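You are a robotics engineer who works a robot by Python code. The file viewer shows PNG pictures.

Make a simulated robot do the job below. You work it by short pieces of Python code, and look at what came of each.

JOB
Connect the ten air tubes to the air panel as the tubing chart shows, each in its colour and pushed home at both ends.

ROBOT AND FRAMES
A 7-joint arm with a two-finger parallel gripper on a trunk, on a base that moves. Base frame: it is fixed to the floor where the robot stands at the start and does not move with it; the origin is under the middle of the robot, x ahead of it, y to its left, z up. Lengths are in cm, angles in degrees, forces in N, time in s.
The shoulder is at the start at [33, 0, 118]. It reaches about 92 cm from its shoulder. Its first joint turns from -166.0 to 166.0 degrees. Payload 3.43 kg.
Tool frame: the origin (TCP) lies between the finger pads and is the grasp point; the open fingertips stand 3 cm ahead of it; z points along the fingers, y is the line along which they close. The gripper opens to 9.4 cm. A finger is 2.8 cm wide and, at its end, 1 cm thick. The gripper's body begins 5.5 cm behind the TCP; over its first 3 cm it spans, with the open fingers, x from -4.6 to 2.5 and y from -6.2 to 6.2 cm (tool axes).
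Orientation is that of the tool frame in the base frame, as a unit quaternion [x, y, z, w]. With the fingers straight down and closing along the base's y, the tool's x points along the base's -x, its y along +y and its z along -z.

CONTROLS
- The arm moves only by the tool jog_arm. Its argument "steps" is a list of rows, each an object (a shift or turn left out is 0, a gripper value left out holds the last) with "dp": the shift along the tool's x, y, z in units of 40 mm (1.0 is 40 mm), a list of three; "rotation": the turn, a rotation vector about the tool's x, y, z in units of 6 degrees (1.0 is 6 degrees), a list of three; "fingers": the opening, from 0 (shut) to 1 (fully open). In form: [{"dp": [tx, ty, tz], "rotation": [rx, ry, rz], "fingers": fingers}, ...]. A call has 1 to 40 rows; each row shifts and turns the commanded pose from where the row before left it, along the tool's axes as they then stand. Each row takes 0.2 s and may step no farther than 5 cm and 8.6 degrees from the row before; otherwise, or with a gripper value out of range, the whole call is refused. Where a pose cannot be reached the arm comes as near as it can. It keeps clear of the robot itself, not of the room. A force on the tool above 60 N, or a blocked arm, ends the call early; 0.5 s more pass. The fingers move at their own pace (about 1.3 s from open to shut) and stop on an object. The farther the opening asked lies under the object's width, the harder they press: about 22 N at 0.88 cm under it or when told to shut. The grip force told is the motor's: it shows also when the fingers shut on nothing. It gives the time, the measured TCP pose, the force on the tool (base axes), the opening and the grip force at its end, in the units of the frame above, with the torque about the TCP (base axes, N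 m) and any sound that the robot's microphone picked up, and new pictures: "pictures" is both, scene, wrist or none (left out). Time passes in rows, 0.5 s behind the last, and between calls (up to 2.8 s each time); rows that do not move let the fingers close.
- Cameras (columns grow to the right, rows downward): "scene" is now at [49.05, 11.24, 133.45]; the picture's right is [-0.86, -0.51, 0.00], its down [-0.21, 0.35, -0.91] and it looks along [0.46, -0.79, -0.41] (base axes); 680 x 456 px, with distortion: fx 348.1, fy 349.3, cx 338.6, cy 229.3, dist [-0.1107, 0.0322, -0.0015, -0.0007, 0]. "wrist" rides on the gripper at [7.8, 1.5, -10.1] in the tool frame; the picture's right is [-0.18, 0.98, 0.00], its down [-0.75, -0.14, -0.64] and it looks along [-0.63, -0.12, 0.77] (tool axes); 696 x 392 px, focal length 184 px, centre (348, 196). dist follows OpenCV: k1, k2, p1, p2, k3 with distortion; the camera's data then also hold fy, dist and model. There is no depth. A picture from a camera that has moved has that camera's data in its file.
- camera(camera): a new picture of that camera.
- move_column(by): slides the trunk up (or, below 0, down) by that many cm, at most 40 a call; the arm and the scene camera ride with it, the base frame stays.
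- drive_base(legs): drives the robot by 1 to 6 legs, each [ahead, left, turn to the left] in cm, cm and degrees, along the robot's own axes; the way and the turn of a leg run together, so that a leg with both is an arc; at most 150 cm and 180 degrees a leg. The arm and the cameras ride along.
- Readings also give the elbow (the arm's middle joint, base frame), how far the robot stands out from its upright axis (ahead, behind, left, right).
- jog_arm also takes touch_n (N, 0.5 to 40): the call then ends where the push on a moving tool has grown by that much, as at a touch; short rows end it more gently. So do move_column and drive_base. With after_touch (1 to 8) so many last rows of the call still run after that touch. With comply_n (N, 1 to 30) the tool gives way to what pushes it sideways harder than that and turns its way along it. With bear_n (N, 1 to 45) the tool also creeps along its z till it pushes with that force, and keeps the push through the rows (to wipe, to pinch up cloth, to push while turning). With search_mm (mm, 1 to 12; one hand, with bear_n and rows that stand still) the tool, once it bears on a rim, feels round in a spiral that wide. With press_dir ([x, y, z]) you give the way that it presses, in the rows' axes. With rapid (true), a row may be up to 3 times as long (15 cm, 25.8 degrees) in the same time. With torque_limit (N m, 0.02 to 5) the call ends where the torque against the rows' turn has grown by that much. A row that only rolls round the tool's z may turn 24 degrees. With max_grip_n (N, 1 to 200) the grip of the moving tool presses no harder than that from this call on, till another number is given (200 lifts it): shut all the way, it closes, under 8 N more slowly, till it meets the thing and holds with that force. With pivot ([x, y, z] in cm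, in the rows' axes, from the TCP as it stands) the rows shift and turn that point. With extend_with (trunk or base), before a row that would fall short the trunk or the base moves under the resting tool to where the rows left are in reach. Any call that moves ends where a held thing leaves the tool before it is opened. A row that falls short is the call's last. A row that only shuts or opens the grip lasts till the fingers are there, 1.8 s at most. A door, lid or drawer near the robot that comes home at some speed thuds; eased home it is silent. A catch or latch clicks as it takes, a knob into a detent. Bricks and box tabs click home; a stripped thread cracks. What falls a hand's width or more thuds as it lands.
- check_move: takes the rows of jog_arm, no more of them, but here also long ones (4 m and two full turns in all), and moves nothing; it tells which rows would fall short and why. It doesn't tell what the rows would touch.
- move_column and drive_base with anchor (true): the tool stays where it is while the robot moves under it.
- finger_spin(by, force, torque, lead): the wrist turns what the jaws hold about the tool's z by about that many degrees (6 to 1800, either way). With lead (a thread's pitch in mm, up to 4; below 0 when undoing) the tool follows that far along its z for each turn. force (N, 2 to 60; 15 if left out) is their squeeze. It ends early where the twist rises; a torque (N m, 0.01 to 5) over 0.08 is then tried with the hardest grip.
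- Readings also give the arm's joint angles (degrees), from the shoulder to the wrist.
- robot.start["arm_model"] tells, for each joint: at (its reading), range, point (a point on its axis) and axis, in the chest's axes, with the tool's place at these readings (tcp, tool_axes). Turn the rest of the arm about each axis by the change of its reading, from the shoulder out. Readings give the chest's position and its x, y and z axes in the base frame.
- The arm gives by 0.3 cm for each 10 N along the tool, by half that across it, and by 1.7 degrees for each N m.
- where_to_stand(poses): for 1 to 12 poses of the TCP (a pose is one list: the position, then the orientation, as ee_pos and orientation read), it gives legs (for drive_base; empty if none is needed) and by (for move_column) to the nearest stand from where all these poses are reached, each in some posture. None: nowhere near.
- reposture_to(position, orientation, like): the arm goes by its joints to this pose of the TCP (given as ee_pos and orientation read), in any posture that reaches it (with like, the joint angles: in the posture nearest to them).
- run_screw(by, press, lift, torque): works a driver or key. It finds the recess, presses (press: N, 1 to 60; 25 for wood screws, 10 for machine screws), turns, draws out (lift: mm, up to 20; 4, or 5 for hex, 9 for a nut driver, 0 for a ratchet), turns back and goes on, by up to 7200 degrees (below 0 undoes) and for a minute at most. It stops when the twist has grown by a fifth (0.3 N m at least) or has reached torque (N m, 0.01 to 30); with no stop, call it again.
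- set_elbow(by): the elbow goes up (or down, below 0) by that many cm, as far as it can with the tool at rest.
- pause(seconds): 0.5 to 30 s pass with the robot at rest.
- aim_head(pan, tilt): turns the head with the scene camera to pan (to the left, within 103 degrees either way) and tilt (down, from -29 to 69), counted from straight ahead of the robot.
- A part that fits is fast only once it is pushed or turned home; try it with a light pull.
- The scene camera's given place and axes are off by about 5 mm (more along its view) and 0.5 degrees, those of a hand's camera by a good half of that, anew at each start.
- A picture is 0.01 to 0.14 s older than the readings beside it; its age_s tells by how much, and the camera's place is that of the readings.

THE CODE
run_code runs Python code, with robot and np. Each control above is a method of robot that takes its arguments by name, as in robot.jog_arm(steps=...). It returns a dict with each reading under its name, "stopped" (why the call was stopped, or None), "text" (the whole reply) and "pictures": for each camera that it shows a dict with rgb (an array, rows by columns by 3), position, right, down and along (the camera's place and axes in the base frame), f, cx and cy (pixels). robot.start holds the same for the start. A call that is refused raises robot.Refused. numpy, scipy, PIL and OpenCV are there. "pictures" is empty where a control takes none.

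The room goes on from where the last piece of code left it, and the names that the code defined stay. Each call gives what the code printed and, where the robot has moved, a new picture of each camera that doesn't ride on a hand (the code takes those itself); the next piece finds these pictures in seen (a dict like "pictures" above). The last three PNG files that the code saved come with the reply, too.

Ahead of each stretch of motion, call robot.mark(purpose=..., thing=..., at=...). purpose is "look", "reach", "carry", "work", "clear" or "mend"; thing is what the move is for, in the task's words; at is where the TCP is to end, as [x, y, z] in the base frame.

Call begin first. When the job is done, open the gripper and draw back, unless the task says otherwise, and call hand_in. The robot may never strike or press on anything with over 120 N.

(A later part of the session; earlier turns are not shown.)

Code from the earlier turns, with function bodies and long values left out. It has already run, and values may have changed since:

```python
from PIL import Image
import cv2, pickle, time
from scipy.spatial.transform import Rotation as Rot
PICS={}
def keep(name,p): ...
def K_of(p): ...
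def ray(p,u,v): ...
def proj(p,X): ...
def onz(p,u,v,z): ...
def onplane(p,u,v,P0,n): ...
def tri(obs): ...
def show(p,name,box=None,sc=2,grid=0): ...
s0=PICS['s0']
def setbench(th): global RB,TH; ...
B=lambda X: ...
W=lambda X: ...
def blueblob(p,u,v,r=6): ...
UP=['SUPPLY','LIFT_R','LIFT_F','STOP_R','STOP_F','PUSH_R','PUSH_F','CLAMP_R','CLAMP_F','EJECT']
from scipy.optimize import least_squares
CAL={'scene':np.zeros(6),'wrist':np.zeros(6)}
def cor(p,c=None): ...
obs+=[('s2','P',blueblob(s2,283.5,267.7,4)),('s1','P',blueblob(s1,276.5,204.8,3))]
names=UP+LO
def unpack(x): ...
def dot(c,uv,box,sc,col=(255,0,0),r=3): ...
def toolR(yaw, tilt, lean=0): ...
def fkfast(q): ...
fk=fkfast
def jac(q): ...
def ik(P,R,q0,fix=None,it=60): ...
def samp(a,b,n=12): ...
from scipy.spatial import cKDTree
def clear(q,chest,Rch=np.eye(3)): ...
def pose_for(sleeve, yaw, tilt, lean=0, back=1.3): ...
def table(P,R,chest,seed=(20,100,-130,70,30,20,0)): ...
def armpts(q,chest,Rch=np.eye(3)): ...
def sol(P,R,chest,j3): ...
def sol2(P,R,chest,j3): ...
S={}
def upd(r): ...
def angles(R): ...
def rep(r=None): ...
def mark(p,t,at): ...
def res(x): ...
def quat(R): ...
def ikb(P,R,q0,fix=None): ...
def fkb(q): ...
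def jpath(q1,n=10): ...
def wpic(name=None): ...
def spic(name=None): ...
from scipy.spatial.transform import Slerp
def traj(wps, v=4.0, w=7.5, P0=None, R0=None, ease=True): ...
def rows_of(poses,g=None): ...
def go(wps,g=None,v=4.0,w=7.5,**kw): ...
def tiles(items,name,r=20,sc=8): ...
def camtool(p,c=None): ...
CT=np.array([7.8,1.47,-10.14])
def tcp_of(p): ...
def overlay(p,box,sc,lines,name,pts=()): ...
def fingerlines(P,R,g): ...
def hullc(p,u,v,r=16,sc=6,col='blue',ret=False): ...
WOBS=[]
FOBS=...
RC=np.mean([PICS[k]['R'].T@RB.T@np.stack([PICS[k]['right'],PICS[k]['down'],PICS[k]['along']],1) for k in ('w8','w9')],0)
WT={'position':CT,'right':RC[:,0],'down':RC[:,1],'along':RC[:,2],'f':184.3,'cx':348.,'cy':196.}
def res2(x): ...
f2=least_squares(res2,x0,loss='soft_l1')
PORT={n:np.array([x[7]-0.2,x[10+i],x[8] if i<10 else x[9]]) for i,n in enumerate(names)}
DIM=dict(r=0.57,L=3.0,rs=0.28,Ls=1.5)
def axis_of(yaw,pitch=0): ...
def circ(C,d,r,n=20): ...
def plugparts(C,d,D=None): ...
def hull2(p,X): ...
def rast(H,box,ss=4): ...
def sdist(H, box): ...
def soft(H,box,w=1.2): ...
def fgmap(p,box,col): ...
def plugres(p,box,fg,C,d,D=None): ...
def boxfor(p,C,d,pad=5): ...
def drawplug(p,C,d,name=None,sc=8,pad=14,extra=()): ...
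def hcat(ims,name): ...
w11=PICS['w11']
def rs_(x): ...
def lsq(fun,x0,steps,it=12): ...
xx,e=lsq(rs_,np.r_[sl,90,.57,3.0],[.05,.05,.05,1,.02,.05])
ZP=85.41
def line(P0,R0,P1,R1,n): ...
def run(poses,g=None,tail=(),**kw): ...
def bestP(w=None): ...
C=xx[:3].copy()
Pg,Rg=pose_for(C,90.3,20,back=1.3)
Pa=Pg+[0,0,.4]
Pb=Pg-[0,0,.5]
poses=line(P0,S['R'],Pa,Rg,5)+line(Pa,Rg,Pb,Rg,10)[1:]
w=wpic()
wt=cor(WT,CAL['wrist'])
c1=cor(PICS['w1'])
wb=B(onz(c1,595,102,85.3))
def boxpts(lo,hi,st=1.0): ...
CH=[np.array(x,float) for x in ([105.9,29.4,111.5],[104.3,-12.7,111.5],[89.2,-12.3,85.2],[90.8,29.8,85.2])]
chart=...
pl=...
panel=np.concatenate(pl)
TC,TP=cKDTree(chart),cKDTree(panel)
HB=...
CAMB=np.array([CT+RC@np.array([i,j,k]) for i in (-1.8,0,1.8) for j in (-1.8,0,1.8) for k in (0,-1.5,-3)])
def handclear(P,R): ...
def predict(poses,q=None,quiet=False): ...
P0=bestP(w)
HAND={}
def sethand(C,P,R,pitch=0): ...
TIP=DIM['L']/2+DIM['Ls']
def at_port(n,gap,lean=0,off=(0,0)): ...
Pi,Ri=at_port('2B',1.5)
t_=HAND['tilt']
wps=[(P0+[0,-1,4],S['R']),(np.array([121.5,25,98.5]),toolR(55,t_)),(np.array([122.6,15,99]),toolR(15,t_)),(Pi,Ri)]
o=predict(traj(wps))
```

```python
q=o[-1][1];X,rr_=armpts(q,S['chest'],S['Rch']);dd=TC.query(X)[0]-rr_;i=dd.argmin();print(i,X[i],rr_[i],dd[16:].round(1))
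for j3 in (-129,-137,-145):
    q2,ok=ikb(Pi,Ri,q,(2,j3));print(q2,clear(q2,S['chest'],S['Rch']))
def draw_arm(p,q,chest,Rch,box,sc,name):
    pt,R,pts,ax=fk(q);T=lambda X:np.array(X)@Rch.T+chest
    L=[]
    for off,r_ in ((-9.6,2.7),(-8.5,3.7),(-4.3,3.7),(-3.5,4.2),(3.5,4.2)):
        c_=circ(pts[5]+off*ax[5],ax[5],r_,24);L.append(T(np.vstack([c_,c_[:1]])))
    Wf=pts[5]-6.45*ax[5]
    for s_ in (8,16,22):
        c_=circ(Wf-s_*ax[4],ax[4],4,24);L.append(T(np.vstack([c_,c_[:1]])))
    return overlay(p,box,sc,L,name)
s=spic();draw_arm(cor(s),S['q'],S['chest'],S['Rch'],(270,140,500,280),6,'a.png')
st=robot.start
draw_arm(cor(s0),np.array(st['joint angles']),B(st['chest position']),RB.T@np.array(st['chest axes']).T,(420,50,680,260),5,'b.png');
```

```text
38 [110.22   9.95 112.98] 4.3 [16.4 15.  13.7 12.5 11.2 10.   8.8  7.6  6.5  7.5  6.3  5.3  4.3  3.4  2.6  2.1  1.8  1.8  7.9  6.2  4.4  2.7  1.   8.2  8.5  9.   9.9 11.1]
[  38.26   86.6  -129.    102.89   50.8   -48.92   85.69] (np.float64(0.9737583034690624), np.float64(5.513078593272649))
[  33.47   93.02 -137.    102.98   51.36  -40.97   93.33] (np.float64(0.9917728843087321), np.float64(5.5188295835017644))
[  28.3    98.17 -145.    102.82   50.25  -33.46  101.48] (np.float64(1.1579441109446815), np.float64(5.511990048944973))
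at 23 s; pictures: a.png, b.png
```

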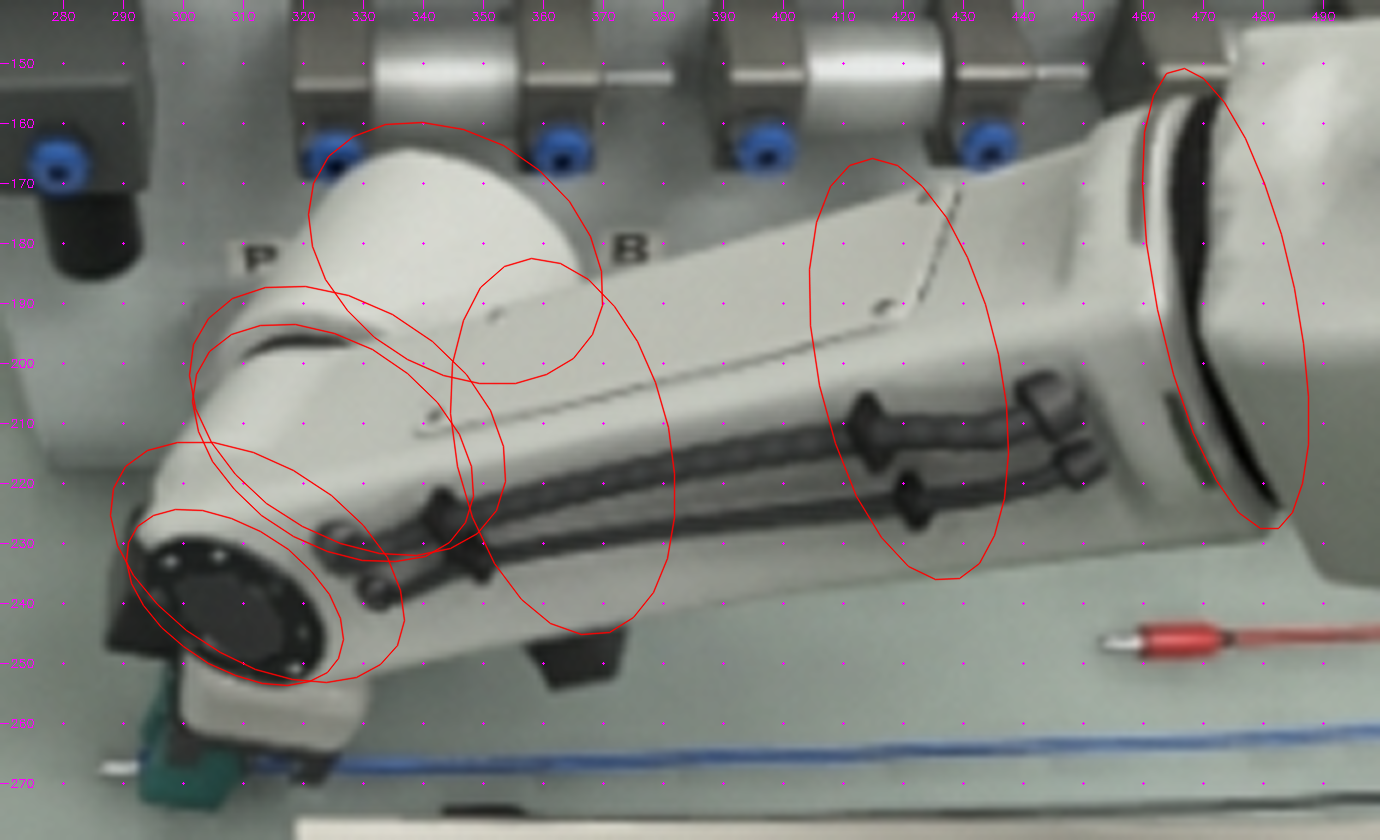

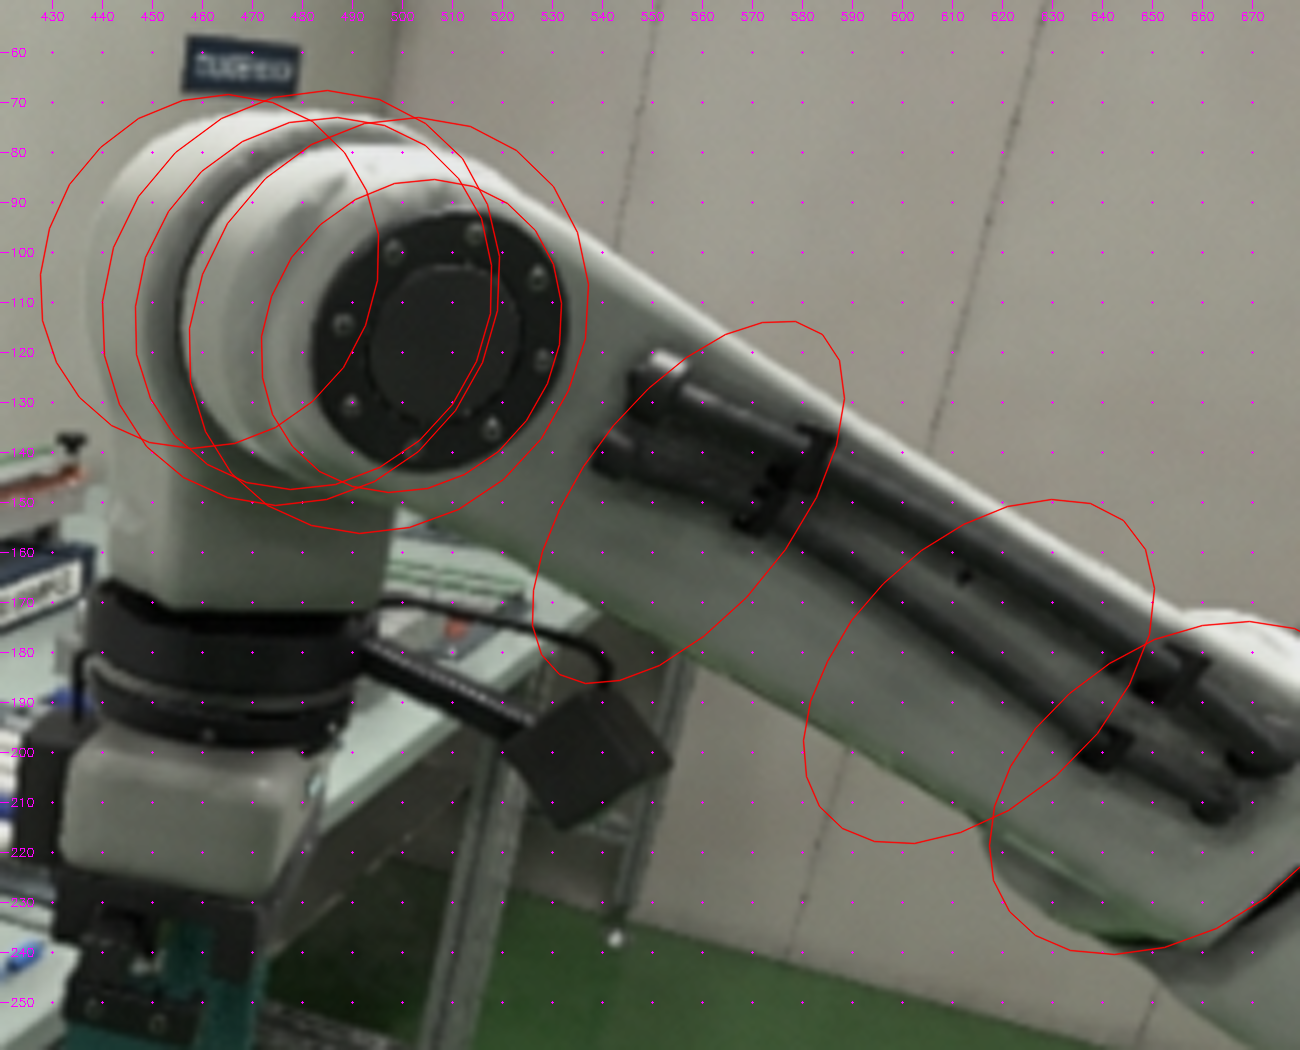

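```python
def armpts(q,chest,Rch=np.eye(3)):
    p,R,pts,ax=fk(q);a6=ax[5];a5=ax[4];n=np.cross(a5,a6);Wc=pts[5];Wf=Wc-6.45*a6
    E=pts[4]-ax[4]*((pts[4]-pts[3])@ax[4])
    t=np.linspace(0,2*np.pi,14,endpoint=False);ring=np.outer(np.cos(t),a5)+np.outer(np.sin(t),n)
    S_=[(samp(pts[1],pts[3],8),6.5),(samp(pts[3]-4*ax[3],pts[3]+4*ax[3],3),6.0),(samp(E,Wf-21*a5,7),4.8)]
    for off,r_ in ((-9.5,1.8),(-8.6,2.75),(-6.5,2.75),(-4,2.75),(-2.5,3.4),(0,3.4),(2.6,3.2)): S_.append((Wc+off*a6+r_*ring,0.55))
    for off,h in ((-8.6,2.3),(-8.6,-2.3),(-6.4,2.4),(-6.4,-2.4),(-4.3,2.3),(-4.3,-2.3),(-9.4,0)): S_.append((samp(Wc+off*a6+h*n,Wc+off*a6+h*n-21*a5,18),0.9))
    S_.append((samp(Wc-R[:,2]*-3,p-R[:,2]*12,5),3.9))
    X=np.concatenate([s for s,r in S_]);r=np.concatenate([[r]*len(s) for s,r in S_])
    return X@Rch.T+chest,r
Pi,Ri=at_port('2B',1.0);print(Pi)
wps=[(P0+[0,-1,4],S['R']),(np.array([121.7,25,98.5]),toolR(55,t_)),(np.array([123.0,15,98.5]),toolR(15,t_)),(Pi,Ri)]
o=predict(traj(wps));print([round(x[2][0],1) for x in o]);predict([0,at_port('2B',-1.5)],o[-1][1]);
```

```text
[124.18   9.38  96.02]
  pred n 14 ok True q_end [  38.   86. -128.  102.   52.  -49.   85.] arm [2.35 3.97] [12  0] hand [ 3.92  2.56 10.05] [9 2 0] 
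     qmin [   9.   81. -132.   80.   52.  -49.  -23.] qmax [  38.   95. -125.  106.   96.  -29.   85.] maxstep [ 3.  5.  3.  6.  6.  3. 13.]
[np.float64(4.8), np.float64(5.0), np.float64(4.5), np.float64(4.3), np.float64(4.1), np.float64(3.7), np.float64(3.2), np.float64(2.8), np.float64(2.6), np.float64(2.4), np.float64(2.4), np.float64(2.5), np.float64(2.3), np.float64(2.4)]
  pred n 1 ok True q_end [  35.   86. -128.   97.   56.  -47.   81.] arm [4.58 2.63] [0 0] hand [ 7.33  0.93 15.36] [0 0 0] 
     qmin [  35.   86. -128.   97.   56.  -47.   81.] qmax [  35.   86. -128.   97.   56.  -47.   81.] maxstep
at 23 s; pictures: none, as the robot has not moved
```

```python
wps=[(P0+[0,-1,4],S['R']),(np.array([121.9,25,99]),toolR(55,t_)),(np.array([123.4,15,99]),toolR(15,t_)),(Pi,Ri)]
mark('carry','blue tube to VALVE 2 B',Pi)
go(wps,v=3.5,w=7)
w=wpic();print(w['name'],tcp_of(w),fkb(S['q'])[0]);show(w,'a.png')
def inhand(w,name='b.png',ports=()):
    P=tcp_of(w);R=w['R'];p=cor(w);box=(300,125,400,215);sc=8
    c=show(p,name,box,sc,10)
    for X in plugparts(P+R@HAND['c'],R@HAND['d'])[:3]:
        H=hull2(p,X);cv2.polylines(c,[np.round((H-np.array(box[:2])+.5)*sc).astype(np.int32)],True,(255,120,0),1,cv2.LINE_AA)
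    for n in ports:
        H=hull2(p,circ(PORT[n],np.array([1.,0,0]),.75));cv2.polylines(c,[np.round((H-np.array(box[:2])+.5)*sc).astype(np.int32)],True,(255,255,0),1,cv2.LINE_AA)
    Image.fromarray(c).save(name);return c
inhand(w,ports=['2B']);
```

```text
t 26.0 P [124.17   9.45  96.05] ytl [ 0.16 20.02 -0.02] F [1.15 0.35 0.1 ] M [ 0.01  0.02 -0.04] g 1.06 22.4 
   q [  40.4   82.  -124.   101.9   49.7  -53.5   80.8] chest [ 67.91   7.84 138.12] clr 2.2 5.2 stopped: None ["joints allow a turn about the tool's z of: [150.0, -270.0]"]
   rows 15 err [-0.01  0.07  0.03] 0.33 deg
w15 [124.14   9.47  96.  ] [124.18   9.55  96.03]
at 26 s; pictures: scene, a.png, b.png
```

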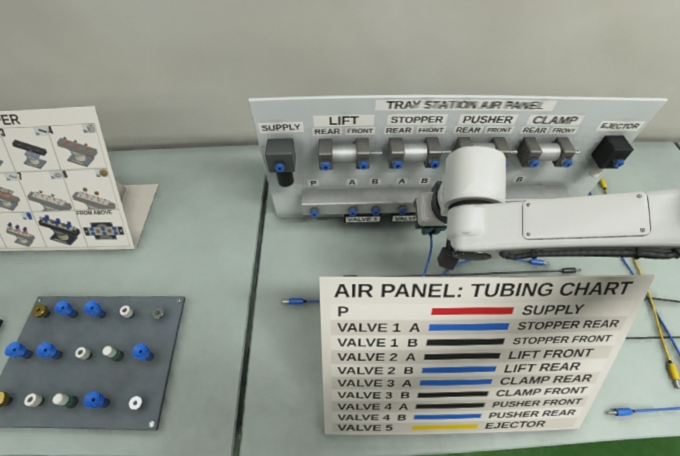

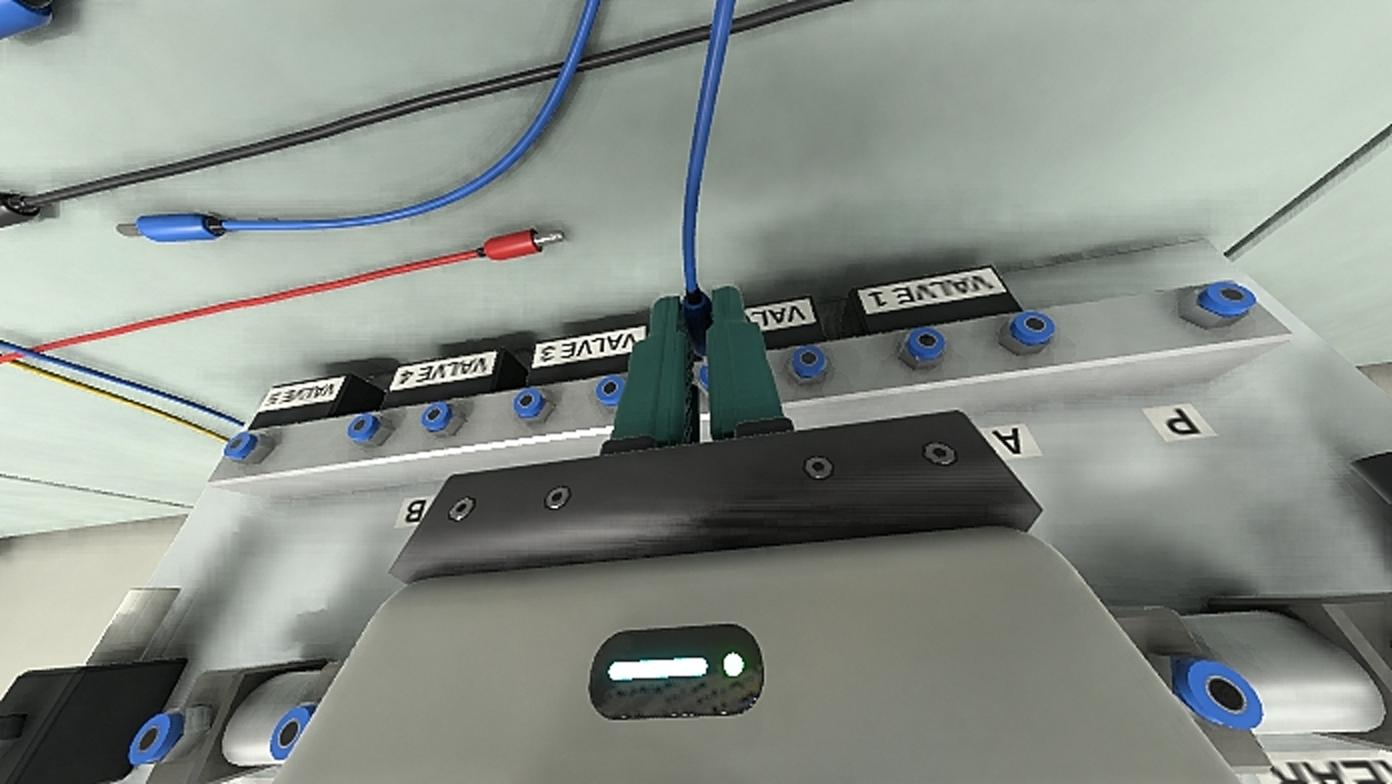

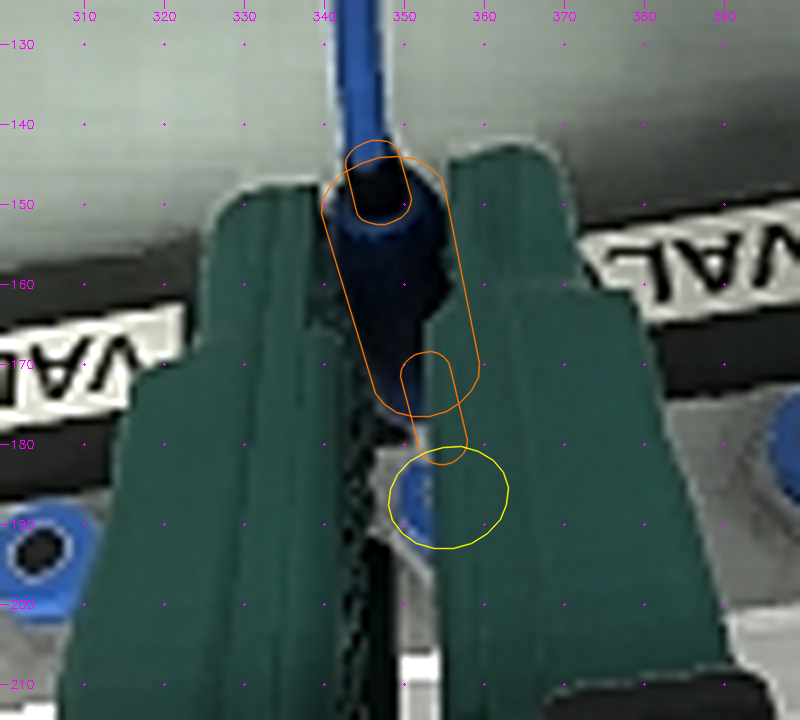

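```python
def holec(p,u,v,r=7,sc=8):
    u0,v0=int(round(u)),int(round(v));H,W_=p['rgb'].shape[:2]
    if u0-r<0 or v0-r<0 or u0+r>=W_ or v0+r>=H: return None
    im=cv2.resize(p['rgb'][v0-r:v0+r+1,u0-r:u0+r+1].astype(np.float32),None,fx=sc,fy=sc,interpolation=cv2.INTER_LINEAR)
    b=im[...,2];c0=int((r+.5)*sc);k=int(2.5*sc)
    lo=b[c0-k:c0+k,c0-k:c0+k].min();blue=(im[...,2]-im[...,0])>45
    if blue.sum()<12*sc*sc: return None
    hi=np.median(b[blue])
    if hi-lo<45: return None
    m=(b<lo+0.45*(hi-lo)).astype(np.uint8);n,lab,st,cen=cv2.connectedComponentsWithStats(m)
    ks=[i for i in range(1,n) if st[i,4]>3*sc*sc]
    if not ks: return None
    i=min(ks,key=lambda i:np.linalg.norm(cen[i]-c0));x,y,w_,h_=st[i,:4]
    if x==0 or y==0 or x+w_==m.shape[1] or y+h_==m.shape[0]: return None
    ring=(cv2.dilate((lab==i).astype(np.uint8),np.ones((int(5*sc),)*2,np.uint8))>0)&~(cv2.dilate((lab==i).astype(np.uint8),np.ones((int(2.5*sc),)*2,np.uint8))>0)
    if blue[ring].mean()<0.55: return None
    return np.array([(cen[i][0]+.5)/sc-.5+u0-r,(cen[i][1]+.5)/sc-.5+v0-r])
def seeports(w,ns=None,vis=None):
    p=cor(w);out=[]
    for n in (ns or names):
        X=W(PORT[n]);dep=(X-p['position'])@p['along']
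        if dep<3: continue
        uv=proj(p,X);edge=proj(p,W(circ(PORT[n],np.array([1.,0,0]),.75)));r=int(max(6,np.abs(edge-uv).max()+1))
        if r>30: continue
        c=holec(w,*uv,r=r)
        if c is not None and np.linalg.norm(c-uv)<0.6*r: out.append((n,c,c-uv))
    if vis: tiles([(w,*c) for n,c,e in out],vis,r=12,sc=8)
    return out
w15=PICS['w15'];sp=seeports(w15,vis='a.png')
for s_ in sp: print(s_)
```

```text
('LIFT_F', array([612.53, 346.75]), array([ 6.01, -1.33]))
('CLAMP_R', array([143.93, 366.26]), array([0.96, 0.46]))
('CLAMP_F', array([ 73.69, 369.1 ]), array([0.21, 0.65]))
('P', array([615.67, 146.77]), array([ 2.35, -1.92]))
('1A', array([517.07, 161.52]), array([ 1.6 , -1.52]))
('1B', array([463.07, 169.65]), array([ 1.76, -1.34]))
('2A', array([403.86, 178.58]), array([ 1.42, -1.06]))
('3A', array([304.48, 193.45]), array([ 1.05, -0.72]))
('3B', array([262.64, 199.8 ]), array([ 0.86, -0.48]))
('4A', array([216.37, 206.72]), array([ 0.74, -0.33]))
('4B', array([179.24, 212.14]), array([ 0.69, -0.36]))
('5', array([117.44, 221.41]), array([ 0.5 , -0.13]))
at 26 s; pictures: a.png
```

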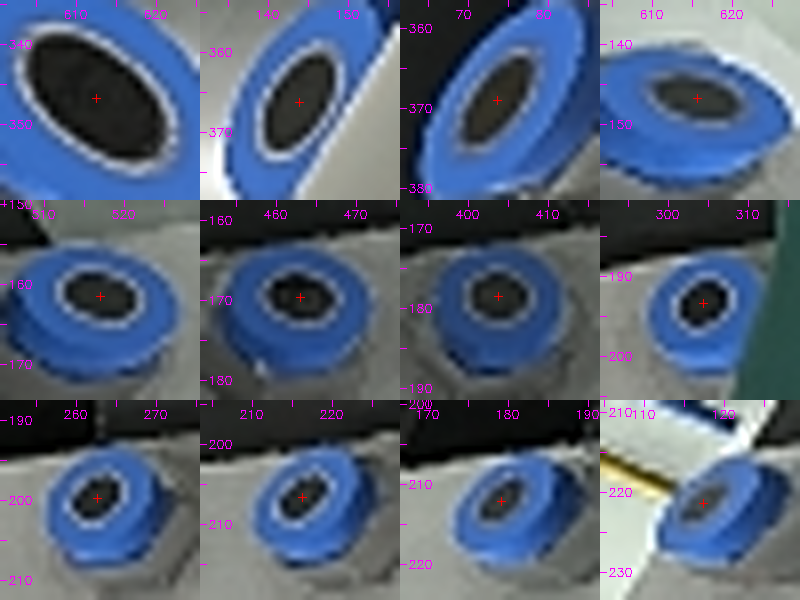

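```python
HOBS=[('w15',n,c) for n,c,e in sp]
for k in ('w9','w8'):
    for n,c,e in seeports(PICS[k]): HOBS.append((k,n,c));print(k,n,e)
# plug centre observations in the close wrist pictures
def fitplug(w,C,yaw,col,z=None):
    p=cor(w);C=np.array(C,float);z=ZP if z is None else z;C[2]=z
    for rep_ in range(2):
        b=boxfor(p,C,axis_of(yaw),6);g_=fgmap(p,b,col)
        x,e=lsq(lambda x:plugres(p,b,g_,np.array([x[0],x[1],z]),axis_of(x[2])),[C[0],C[1],yaw],[.05,.05,1.5],10)
        C=np.array([x[0],x[1],z]);yaw=x[2]
    return C,yaw,e
POBS=[]
for k in ('w8','w9','w11'):
    Ck,yk,e=fitplug(PICS[k],C,90.3,'blue');print(k,Ck,yk,e);POBS.append((k,proj(cor(PICS[k]),W(Ck))))
POBS.append(('w12',proj(cor(PICS['w12']),W(C))+np.array([0.5,0.5])))
CW=W(C)
LAY=np.array([5.0,-2.8,-9.2,-15,-21.4,-27.2,-33.6,-39.4,-45.8,-56,0,-7.7,-12.3,-17.7,-22.3,-27.7,-32.3,-37.7,-42.3,-50.5])
XC={'x':None}
def calib():
    wk=sorted(set(o[0] for o in WOBS+HOBS+POBS));N0=43
    def parts(x):
        c,P=unpack(x[:30]);cw=x[30:36];ah=np.array([np.cos(np.radians(x[6])),np.sin(np.radians(x[6])),0])
        cp={k:cor(PICS[k],c) for k in ['s0','s1','s2','s3','s4','s5','s6']}
        for i,k in enumerate(wk): cp[k]=cor(PICS[k],cw+x[N0+6*i:N0+6*i+6])
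        R_={}
        R_['s']=[(proj(cp[k],P[n]+ah*x[42])-np.array(uv))/0.7 for k,n,uv in obs]
        R_['w']=[(proj(cp[k],P[n]+ah*x[42])-uv)/0.6 for k,n,uv in WOBS]
        R_['h']=[(proj(cp[k],P[n])-uv)/0.3 for k,n,uv in HOBS]
        wt=cor(WT,cw);R_['f']=[(proj(wt,[xx*(1+x[38]),s_*(g/2+x[36]),3+x[37]])-np.array([u,v]))/0.6 for g,xx,s_,u,v in FOBS]
        R_['p']=[(proj(cp[k],x[39:42])-uv)/0.4 for k,uv in POBS]
        b=x[10:30]-LAY
        R_['pr']=[c[:3]/np.array([.4,.4,.7]),c[3:]/0.5,cw[:3]/np.array([.3,.3,.5]),cw[3:]/0.4,[x[36]/.1,x[37]/.1,x[38]/.05,(x[41]-85.58)/.1,(x[42]-.2)/.1],(b[10:]-b[10:].mean())/.03,(b[1:9]-b[1:9].mean())/.03,x[N0:]/np.tile([.06,.06,.06,.1,.1,.1],len(wk))]
        return R_
    fun=lambda x:np.concatenate([np.concatenate(v) for v in parts(x).values()])
    x0=np.r_[f2.x[:39] if XC['x'] is None else XC['x'][:39],CW,.2,np.zeros(6*len(wk))]
    F=least_squares(fun,x0,loss='soft_l1');x=F.x;sd=np.sqrt(np.diag(np.linalg.inv(F.jac.T@F.jac)));XC['x']=x
    print('scene',x[:6],'\nth,a,z',x[6:10],sd[6:10],'\nb',x[10:30],sd[20],'\nwrist',x[30:36],sd[30:36],'finger',x[36:39],'plug',x[39:43])
    print({k:round(float(np.sqrt(np.mean(np.concatenate(v)**2))),2) for k,v in parts(x).items()});print(dict(zip(wk,x[N0:].reshape(-1,6))))
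    return x
x=calib()
```

```text
w9 LIFT_R [ 2.23 -1.23]
w9 P [ 0.63 -0.03]
w9 1A [1.42 0.59]
w8 LIFT_F [ 0.95 -0.61]
w8 [121.23  35.01  85.41] 90.28714869480551 0.07895073623007942
w9 [121.26  35.14  85.41] 90.64867323199654 0.07617233172702165
w11 [121.19  35.22  85.41] 90.08641319706656 0.09512266365356942
scene [-0.22  0.11  0.84 -0.35 -0.13  0.6 ] 
th,a,z [-11.89 129.05 106.02  93.  ] [0.07 0.05 0.09 0.09] 
b [ 36.61  28.81  22.42  16.62  10.21   4.42  -1.98  -7.78 -14.18 -24.41  31.61  23.92  19.31  13.91   9.31   3.91  -0.69  -6.09 -10.69 -18.9 ] 0.14612568261612988 
wrist [-0.22  0.44  0.35  0.13 -0.02  0.05] [0.03 0.07 0.07 0.08 0.08 0.07] finger [ 0.08 -0.1   0.  ] plug [125.79   9.18  85.6    0.29]
{'s': 0.21, 'w': 0.24, 'h': 0.24, 'f': 0.45, 'p': 0.08, 'pr': 0.47}
{'w1': array([ 0.  ,  0.  ,  0.01, -0.01, -0.06,  0.  ]), 'w11': array([ 0.  , -0.02, -0.  ,  0.01,  0.  ,  0.  ]), 'w12': array([ 0., -0., -0.,  0.,  0.,  0.]), 'w15': array([-0.07,  0.  , -0.01, -0.01, -0.03,  0.04]), 'w2': array([ 0.01, -0.01, -0.01,  0.04,  0.07, -0.02]), 'w8': array([ 0.01,  0.05,  0.05, -0.07,  0.03, -0.02]), 'w9': array([ 0.05,  0.02, -0.06,  0.02,  0.01,  0.01])}
at 26 s; pictures: none, as the robot has not moved
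```

```python
def adopt(x):
    global PORT
    CAL['scene']=x[:6].copy();CAL['wrist']=x[30:36].copy();setbench(np.radians(x[6]));upd(S['r'])
    PORT={n:np.array([x[7],x[10+i],x[8] if i<10 else x[9]]) for i,n in enumerate(names)}
adopt(x);ZP=85.6
C=B(x[39:42]);w13=PICS['w13'];Pgr=(tcp_of(w13)*2+tcp_of(PICS['w12'])+np.array([-.1,0,.03]))/3;print(C,Pgr)
sethand(C,Pgr,w13['R'])
a_=inhand(w13,'a.png');b_=inhand(w15,'b.png',['2B','3A']);hcat([a_,b_],'a.png')
def relpose(w,verbose=True):
    # TCP position in bench coordinates as told by the fittings seen in this wrist picture
    sp=seeports(w);p=cor(w)
    def fun(x):
        q=dict(p);q['position']=p['position']+RB@x[:3];Rr=RB@Rot.from_rotvec(np.radians(x[3:])).as_matrix()@RB.T
        for k in ('right','down','along'): q[k]=Rr@p[k]
        return np.r_[np.concatenate([(proj(q,W(PORT[n]))-c)/.4 for n,c,e in sp]) if sp else [],x[:3]/.15,x[3:]/.15]
    F=least_squares(fun,np.zeros(6),loss='soft_l1')
    if verbose: print('   relpose',[n for n,c,e in sp],F.x,'rms %.2f'%(np.sqrt(np.mean(F.fun[:-6]**2))*.4 if sp else 0))
    return tcp_of(w)+F.x[:3]
Pn=relpose(w15);print(Pn,bestP(w15),at_port('2B',1.0)[0])
```

```text
[121.2   34.89  85.6 ] [121.33  33.94  88.35]
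{'c': array([0.03, 0.  , 2.91]), 'd': array([-0.94,  0.  ,  0.34]), 'tilt': np.float64(19.740167794881078)}
   relpose ['LIFT_F', 'CLAMP_R', 'CLAMP_F', 'P', '1A', '1B', '2A', '3A', '3B', '4A', '4B', '5'] [-0.02 -0.08  0.    0.02 -0.01 -0.04] rms 0.05
[124.12   9.31  96.01] [124.17   9.4   96.03] [124.27   9.31  95.76]
at 26 s; pictures: b.png, a.png
```

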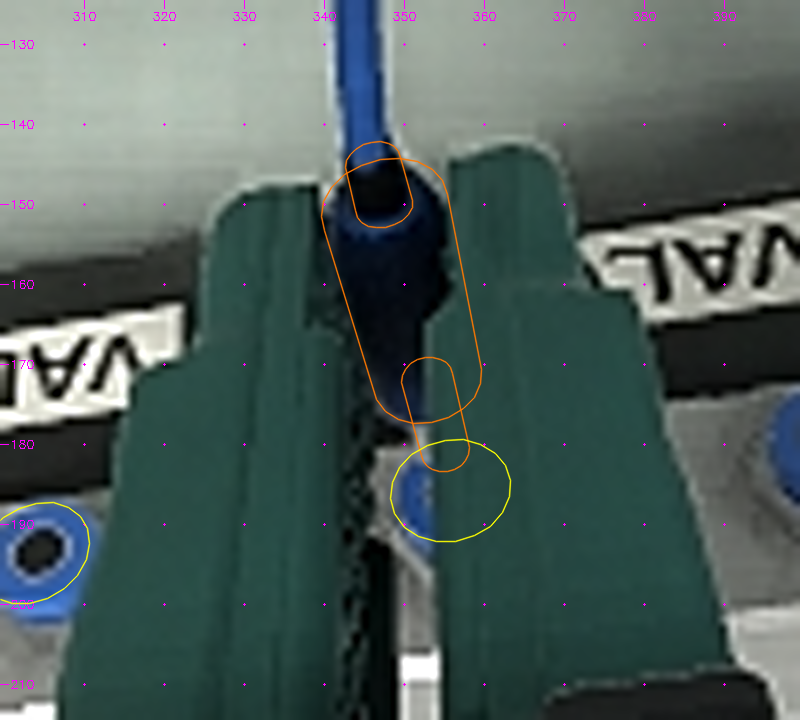

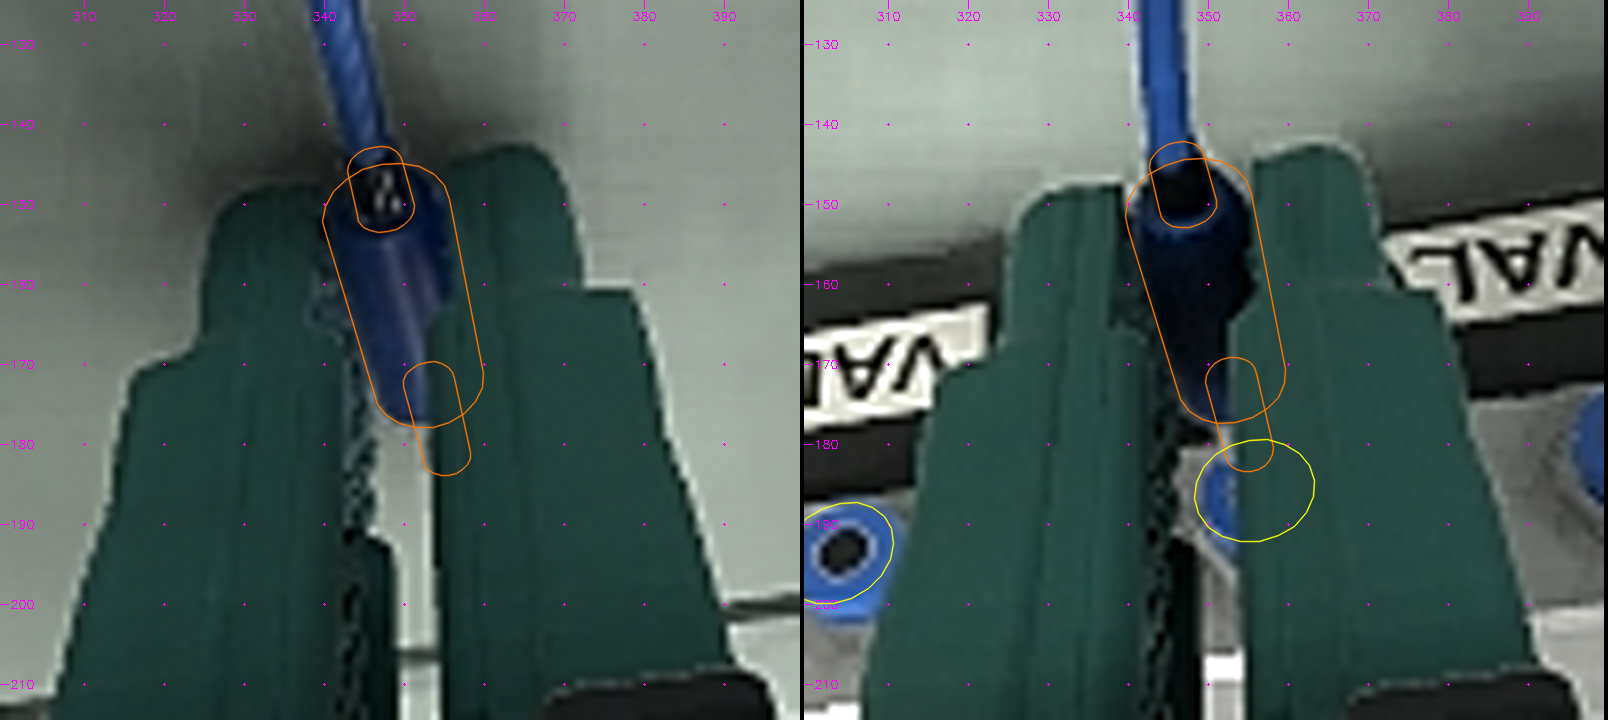

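```python
Pa,Ra=at_port('2B',0.3);Pb,_=at_port('2B',-1.9)
mark('work','blue tube into VALVE 2 B',at_port('2B',-1.5)[0])
r=run(line(Pn,S['R'],Pa,Ra,3)+line(Pa,Ra,Pb,Ra,18)[1:],touch_n=5)
def tipinfo(n,w=None):
    w=w or wpic();P=relpose(w);Pm=bestP(w);R=S['R']
    tip=lambda P:P+R@(HAND['c']+HAND['d']*TIP)-PORT[n]
    print('   tip-port cam',tip(P),'read',tip(Pm),w['name']);return P,w
Pn,w=tipinfo('2B');inhand(w,'a.png',['2B']);
```

```text
t 29.5 P [126.21   9.44  95.77] ytl [ 0.02 19.32  0.04] F [-0.95 -0.81 -1.9 ] M [ 0.01  0.07 -0.02] g 1.06 21.7 
   q [  37.7   82.1 -123.5   96.7   54.   -51.8   77.3] chest [ 67.92   7.79 138.17] clr 4.1 2.9 stopped: stopped in row 15: the force on the tool changed by as much as was asked; the commanded pose now lies on the row's line, as far along as the tool got ["joints allow a turn about the tool's z of: [150.0, -270.0]", "stopped in row 15: the force on the tool changed by as much as was asked; the commanded pose now lies on the row's line, as far along as the tool got"]
   rows 21 err [-0.96  0.13  0.01]
   relpose ['P', '1A', '1B', '2A', '3A', '3B', '4A', '4B', '5'] [ 0.01 -0.02 -0.02 -0.07  0.    0.03] rms 0.05
   tip-port cam [ 0.96 -0.01 -0.04] read [ 0.95  0.08 -0.04] w16
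at 29 s; pictures: scene, a.png
```

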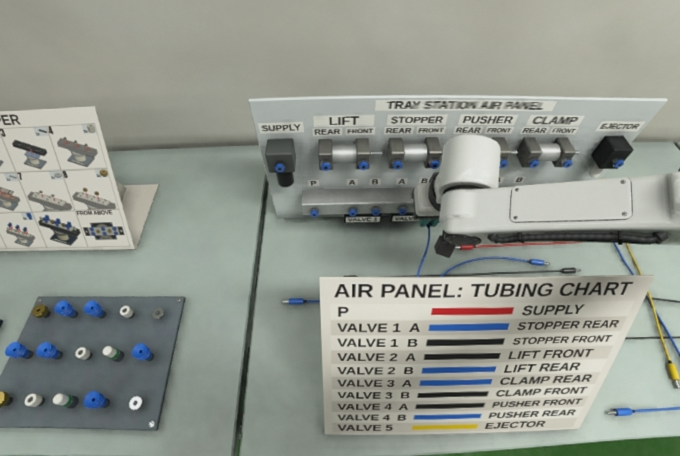

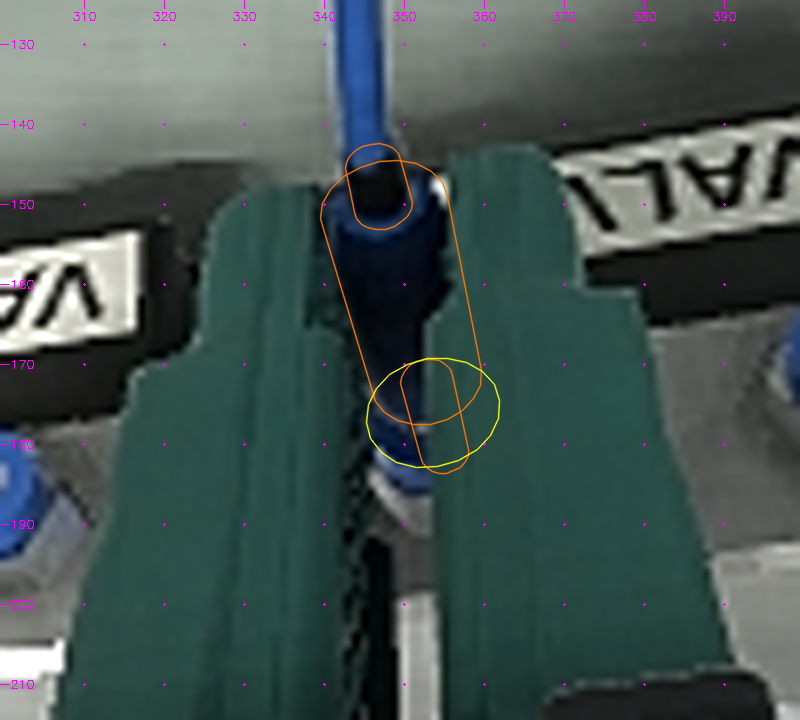

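```python
r=run(line(Pn,S['R'],Pn+[1.2,0,0],S['R'],12),touch_n=18)
print(r['text'])
Pn,w=tipinfo('2B');inhand(w,'a.png',['2B']);
```

```text
t 32.1 P [126.88   9.38  95.9 ] ytl [-0.12 18.77 -0.11] F [-14.99  -3.05  -0.5 ] M [-0.02  0.25 -0.04] g 1.06 21.8 
   q [  36.8   82.  -123.    95.    56.   -51.8   75.7] chest [ 67.87   7.59 138.16] clr 4.7 2.3 stopped: None ["joints allow a turn about the tool's z of: [150.0, -260.0]", 'heard: snap']
   rows 12 err [-0.58  0.07  0.16]
time_s: 32.1
ee_pos: [126.09, -16.96, 95.9]
orientation: [0.103, 0.981, -0.018, 0.162]
contact_force: [-15.3, 0.1, -0.5]
moment: [0.03, 0.25, -0.04]
grip_width: 1.06
finger_force: 21.8
joint angles: [36.8, 82.0, -123.0, 95.0, 56.0, -51.8, 75.7]
elbow: [94.04, -32.03, 130.98]
joints allow a turn about the tool's z of: [150.0, -260.0]
trunk travel left (down, up): [-57.8, 3.2]
robot x, y, heading: [35.65, 1.15, -12.6]
stands out: [94.4, 45.0, 32.6, 34.4]
chest position: [67.98, -6.55, 138.16]
chest axes: [[0.9756, -0.2196, 0.0002], [0.2196, 0.9756, 0.0001], [-0.0002, -0.0001, 1.0]]
head pan, tilt: [-0.1, 55.1]
heard: snap
   relpose ['P', '1A', '1B', '2A', '3A', '3B', '4A', '4B', '5'] [-0.05 -0.    0.04 -0.04  0.    0.  ] rms 0.06
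   tip-port cam [ 1.52 -0.02 -0.06] read [ 1.54 -0.02 -0.07] w17
at 32 s; pictures: scene, a.png
```

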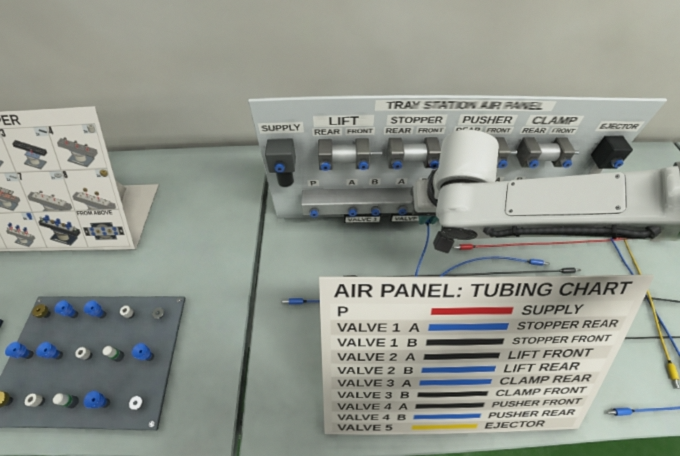

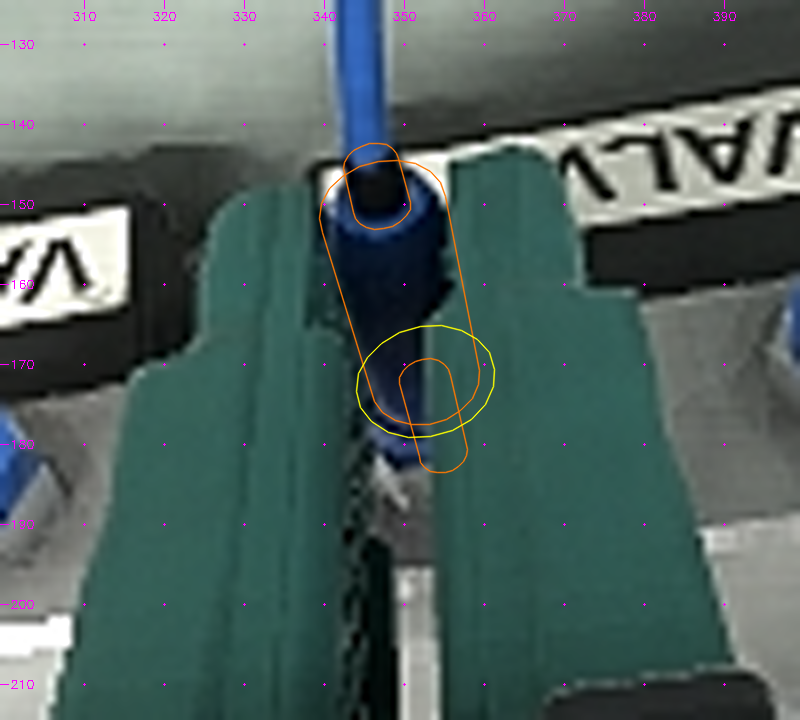

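```python
r=run(line(Pn,S['R'],Pn+[-0.8,0,0],S['R'],4),touch_n=22)
Pn,w=tipinfo('2B');show(w,'a.png')
```

```text
t 33.2 P [126.84   9.37  95.85] ytl [ 0.13 19.68  0.06] F [ 6.76  0.4  -4.3 ] M [-0.02 -0.06  0.03] g 1.06 21.5 
   q [  37.5   81.7 -123.    95.8   54.   -51.8   76.7] chest [ 67.9    7.74 138.21] clr 4.4 2.5 stopped: None ["joints allow a turn about the tool's z of: [150.0, -270.0]"]
   rows 4 err [0.8  0.06 0.09]
   relpose ['P', '1A', '1B', '2A', '3A', '3B', '4A', '4B', '5'] [ 0.02  0.13 -0.02 -0.06  0.    0.02] rms 0.04
   tip-port cam [ 1.53  0.03 -0.04] read [1.5  0.01 0.02] w18
at 33 s; pictures: scene, a.png
```

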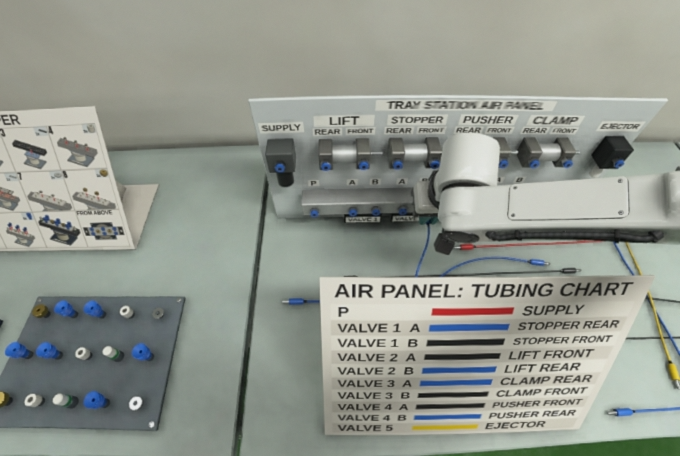

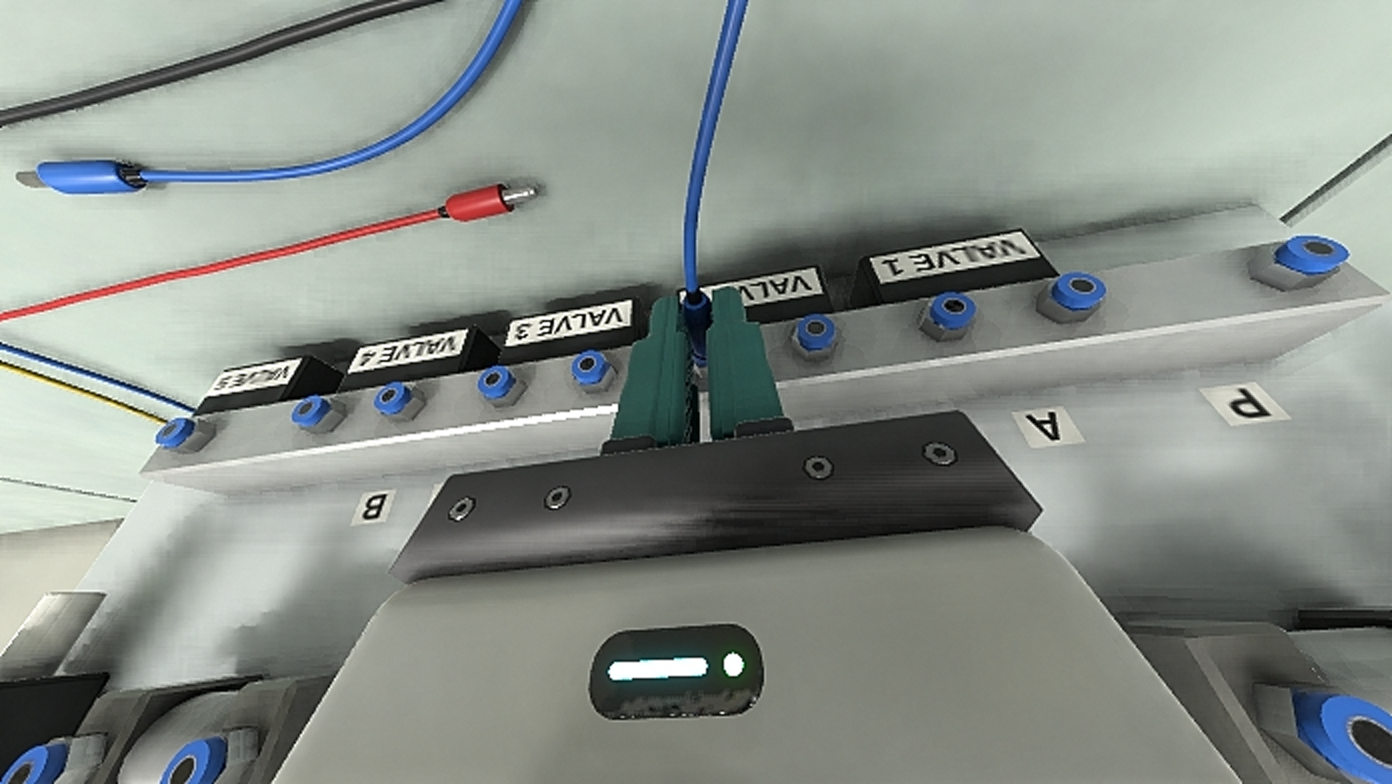

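```python
def pose_for(sleeve,yaw,tilt,lean=0,back=1.3,low=0.55):
    R=toolR(yaw,tilt,lean);d=axis_of(yaw);up=np.cross(d,R[:,1])
    corner=np.array(sleeve)-back*d-low*up
    return corner-R@np.array([1.4,0,3]),R
print(pose_for(C,90,19.8),Pgr)
s=cor(PICS['s5']);print(B(onz(s,351,274.3,86.1)))
c9=cor(PICS['w9']);print('black tip',B(onz(c9,354.5,12,85.6)))
Ck=np.array([118.3,24.6,85.6]);Pg,Rg=pose_for(Ck,90,20)
Ph=Pg+[0,-.5,3.5]
wps=[(Pn-S['R'][:,2]*3+[-.3,0,0],S['R']),(np.array([123.5,14,100]),toolR(25,20)),(np.array([120.5,21,97]),toolR(72,20)),(Ph,Rg)]
o=predict(traj(wps,3.5,7,P0=Pn));print([round(float(x[2][0]),1) for x in o]);predict([0,(Pg,Rg)],o[-1][1])
for j3 in (-125,-135,-145):
    q2,ok=ikb(Pg,Rg,o[-1][1],(2,j3));print(q2,clear(q2,S['chest'],S['Rch']))
    q2,ok=ikb(*pose_for([113.9,35.4,85.6],90,20),o[-1][1],(2,j3));print('   blueB',q2,clear(q2,S['chest'],S['Rch']))
```

```text
(array([121.2 ,  33.89,  88.34]), array([[-0.  , -1.  ,  0.  ],
       [-0.94,  0.  ,  0.34],
       [-0.34,  0.  , -0.94]])) [121.33  33.94  88.35]
[118.75  24.54  86.1 ]
black tip [118.87  27.61  85.6 ]
  pred n 15 ok True q_end [  23.   87. -131.   96.   90.  -30.  -21.] arm [2.82 3.59] [14  0] hand [ 5.22  1.03 11.16] [ 5  0 14] 
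     qmin [  23.   84. -131.   96.   54.  -53.  -21.] qmax [  40.   93. -122.  107.   90.  -30.   78.] maxstep [ 2.  3.  1.  4.  5.  3. 10.]
[4.7, 4.4, 4.3, 4.2, 4.2, 4.2, 4.1, 4.1, 4.1, 4.1, 4.1, 4.0, 3.5, 2.9, 2.8]
  pred n 1 ok True q_end [  21.   83. -132.   91.   90.  -29.  -23.] arm [2.07 6.86] [0 0] hand [5.32 5.21 7.66] [0 0 0] 
     qmin [  21.   83. -132.   91.   90.  -29.  -23.] qmax [  21.   83. -132.   91.   90.  -29.  -23.] maxstep 
[  25.95   76.85 -125.     90.57   83.13  -37.36  -23.55] (np.float64(1.404588829366625), np.float64(6.86476686851423))
   blueB [  15.23   75.14 -125.     92.8    71.74  -37.24   -3.63] (np.float64(-0.7514706428128114), np.float64(11.331662828269542))
[  19.59   84.44 -135.     90.63   92.2   -26.28  -22.73] (np.float64(2.229366030115448), np.float64(6.852800401368186))
   blueB [   9.3    82.86 -135.     93.06   76.02  -26.05    2.04] (np.float64(-0.5280302659800444), np.float64(11.33163387749419))
[  11.64   90.65 -145.     90.08  107.26  -16.09  -28.08] (np.float64(2.737312330479447), np.float64(6.672723291551358))
   blueB [   2.67   88.87 -145.     93.18   78.67  -15.33    8.13] (np.float64(-0.6111001717862079), np.float64(11.328012742785054))
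at 33 s; pictures: none, as the robot has not moved
```

```python
Ck=np.array([118.8,24.7,85.6]);Pg,Rg=pose_for(Ck,90,20);Ph=Pg+[0,-.5,3.5]
def release(g=2.6):
    r=upd(robot.jog_arm(steps=[{'fingers':g/9.4}]));print('   released g',S['g'],'F',S['F'],[l for l in r['text'].split('\n') if 'heard' in l])
mark('clear','blue tube',Pn-S['R'][:,2]*3)
release()
wps=[(S['P']-S['R'][:,2]*3+[-.3,0,0],S['R']),(np.array([123.3,14,100]),toolR(25,20)),(np.array([120.7,21,97]),toolR(72,20)),(Ph,Rg)]
mark('reach','black tube, first plug',Pg)
go(wps,v=3.5,w=7)
w=wpic();Ck,yk,e=fitplug(w,Ck,90,'black');print(w['name'],Ck,yk,e);show(w,'a.png');drawplug(cor(w),Ck,axis_of(yk),'b.png',pad=25);
```

```text
released g 2.56 F [-0.07 -0.63  0.5 ] []
t 38.4 P [118.63  23.14  91.91] ytl [89.96 19.97  0.12] F [ 0.23  0.36 -0.1 ] M [0.03 0.04 0.01] g 2.56 0.0 
   q [  25.    84.8 -127.7   95.3   88.9  -34.2  -22.1] chest [ 67.9    7.76 137.95] clr 3.1 6.6 stopped: None ["joints allow a turn about the tool's z of: [200.0, -150.0]"]
   rows 15 err [-0.17 -0.05  0.06] 0.13 deg
w19 [118.67  24.76  85.6 ] 90.01787896862685 0.17282242673337833
at 38 s; pictures: scene, a.png, b.png
```

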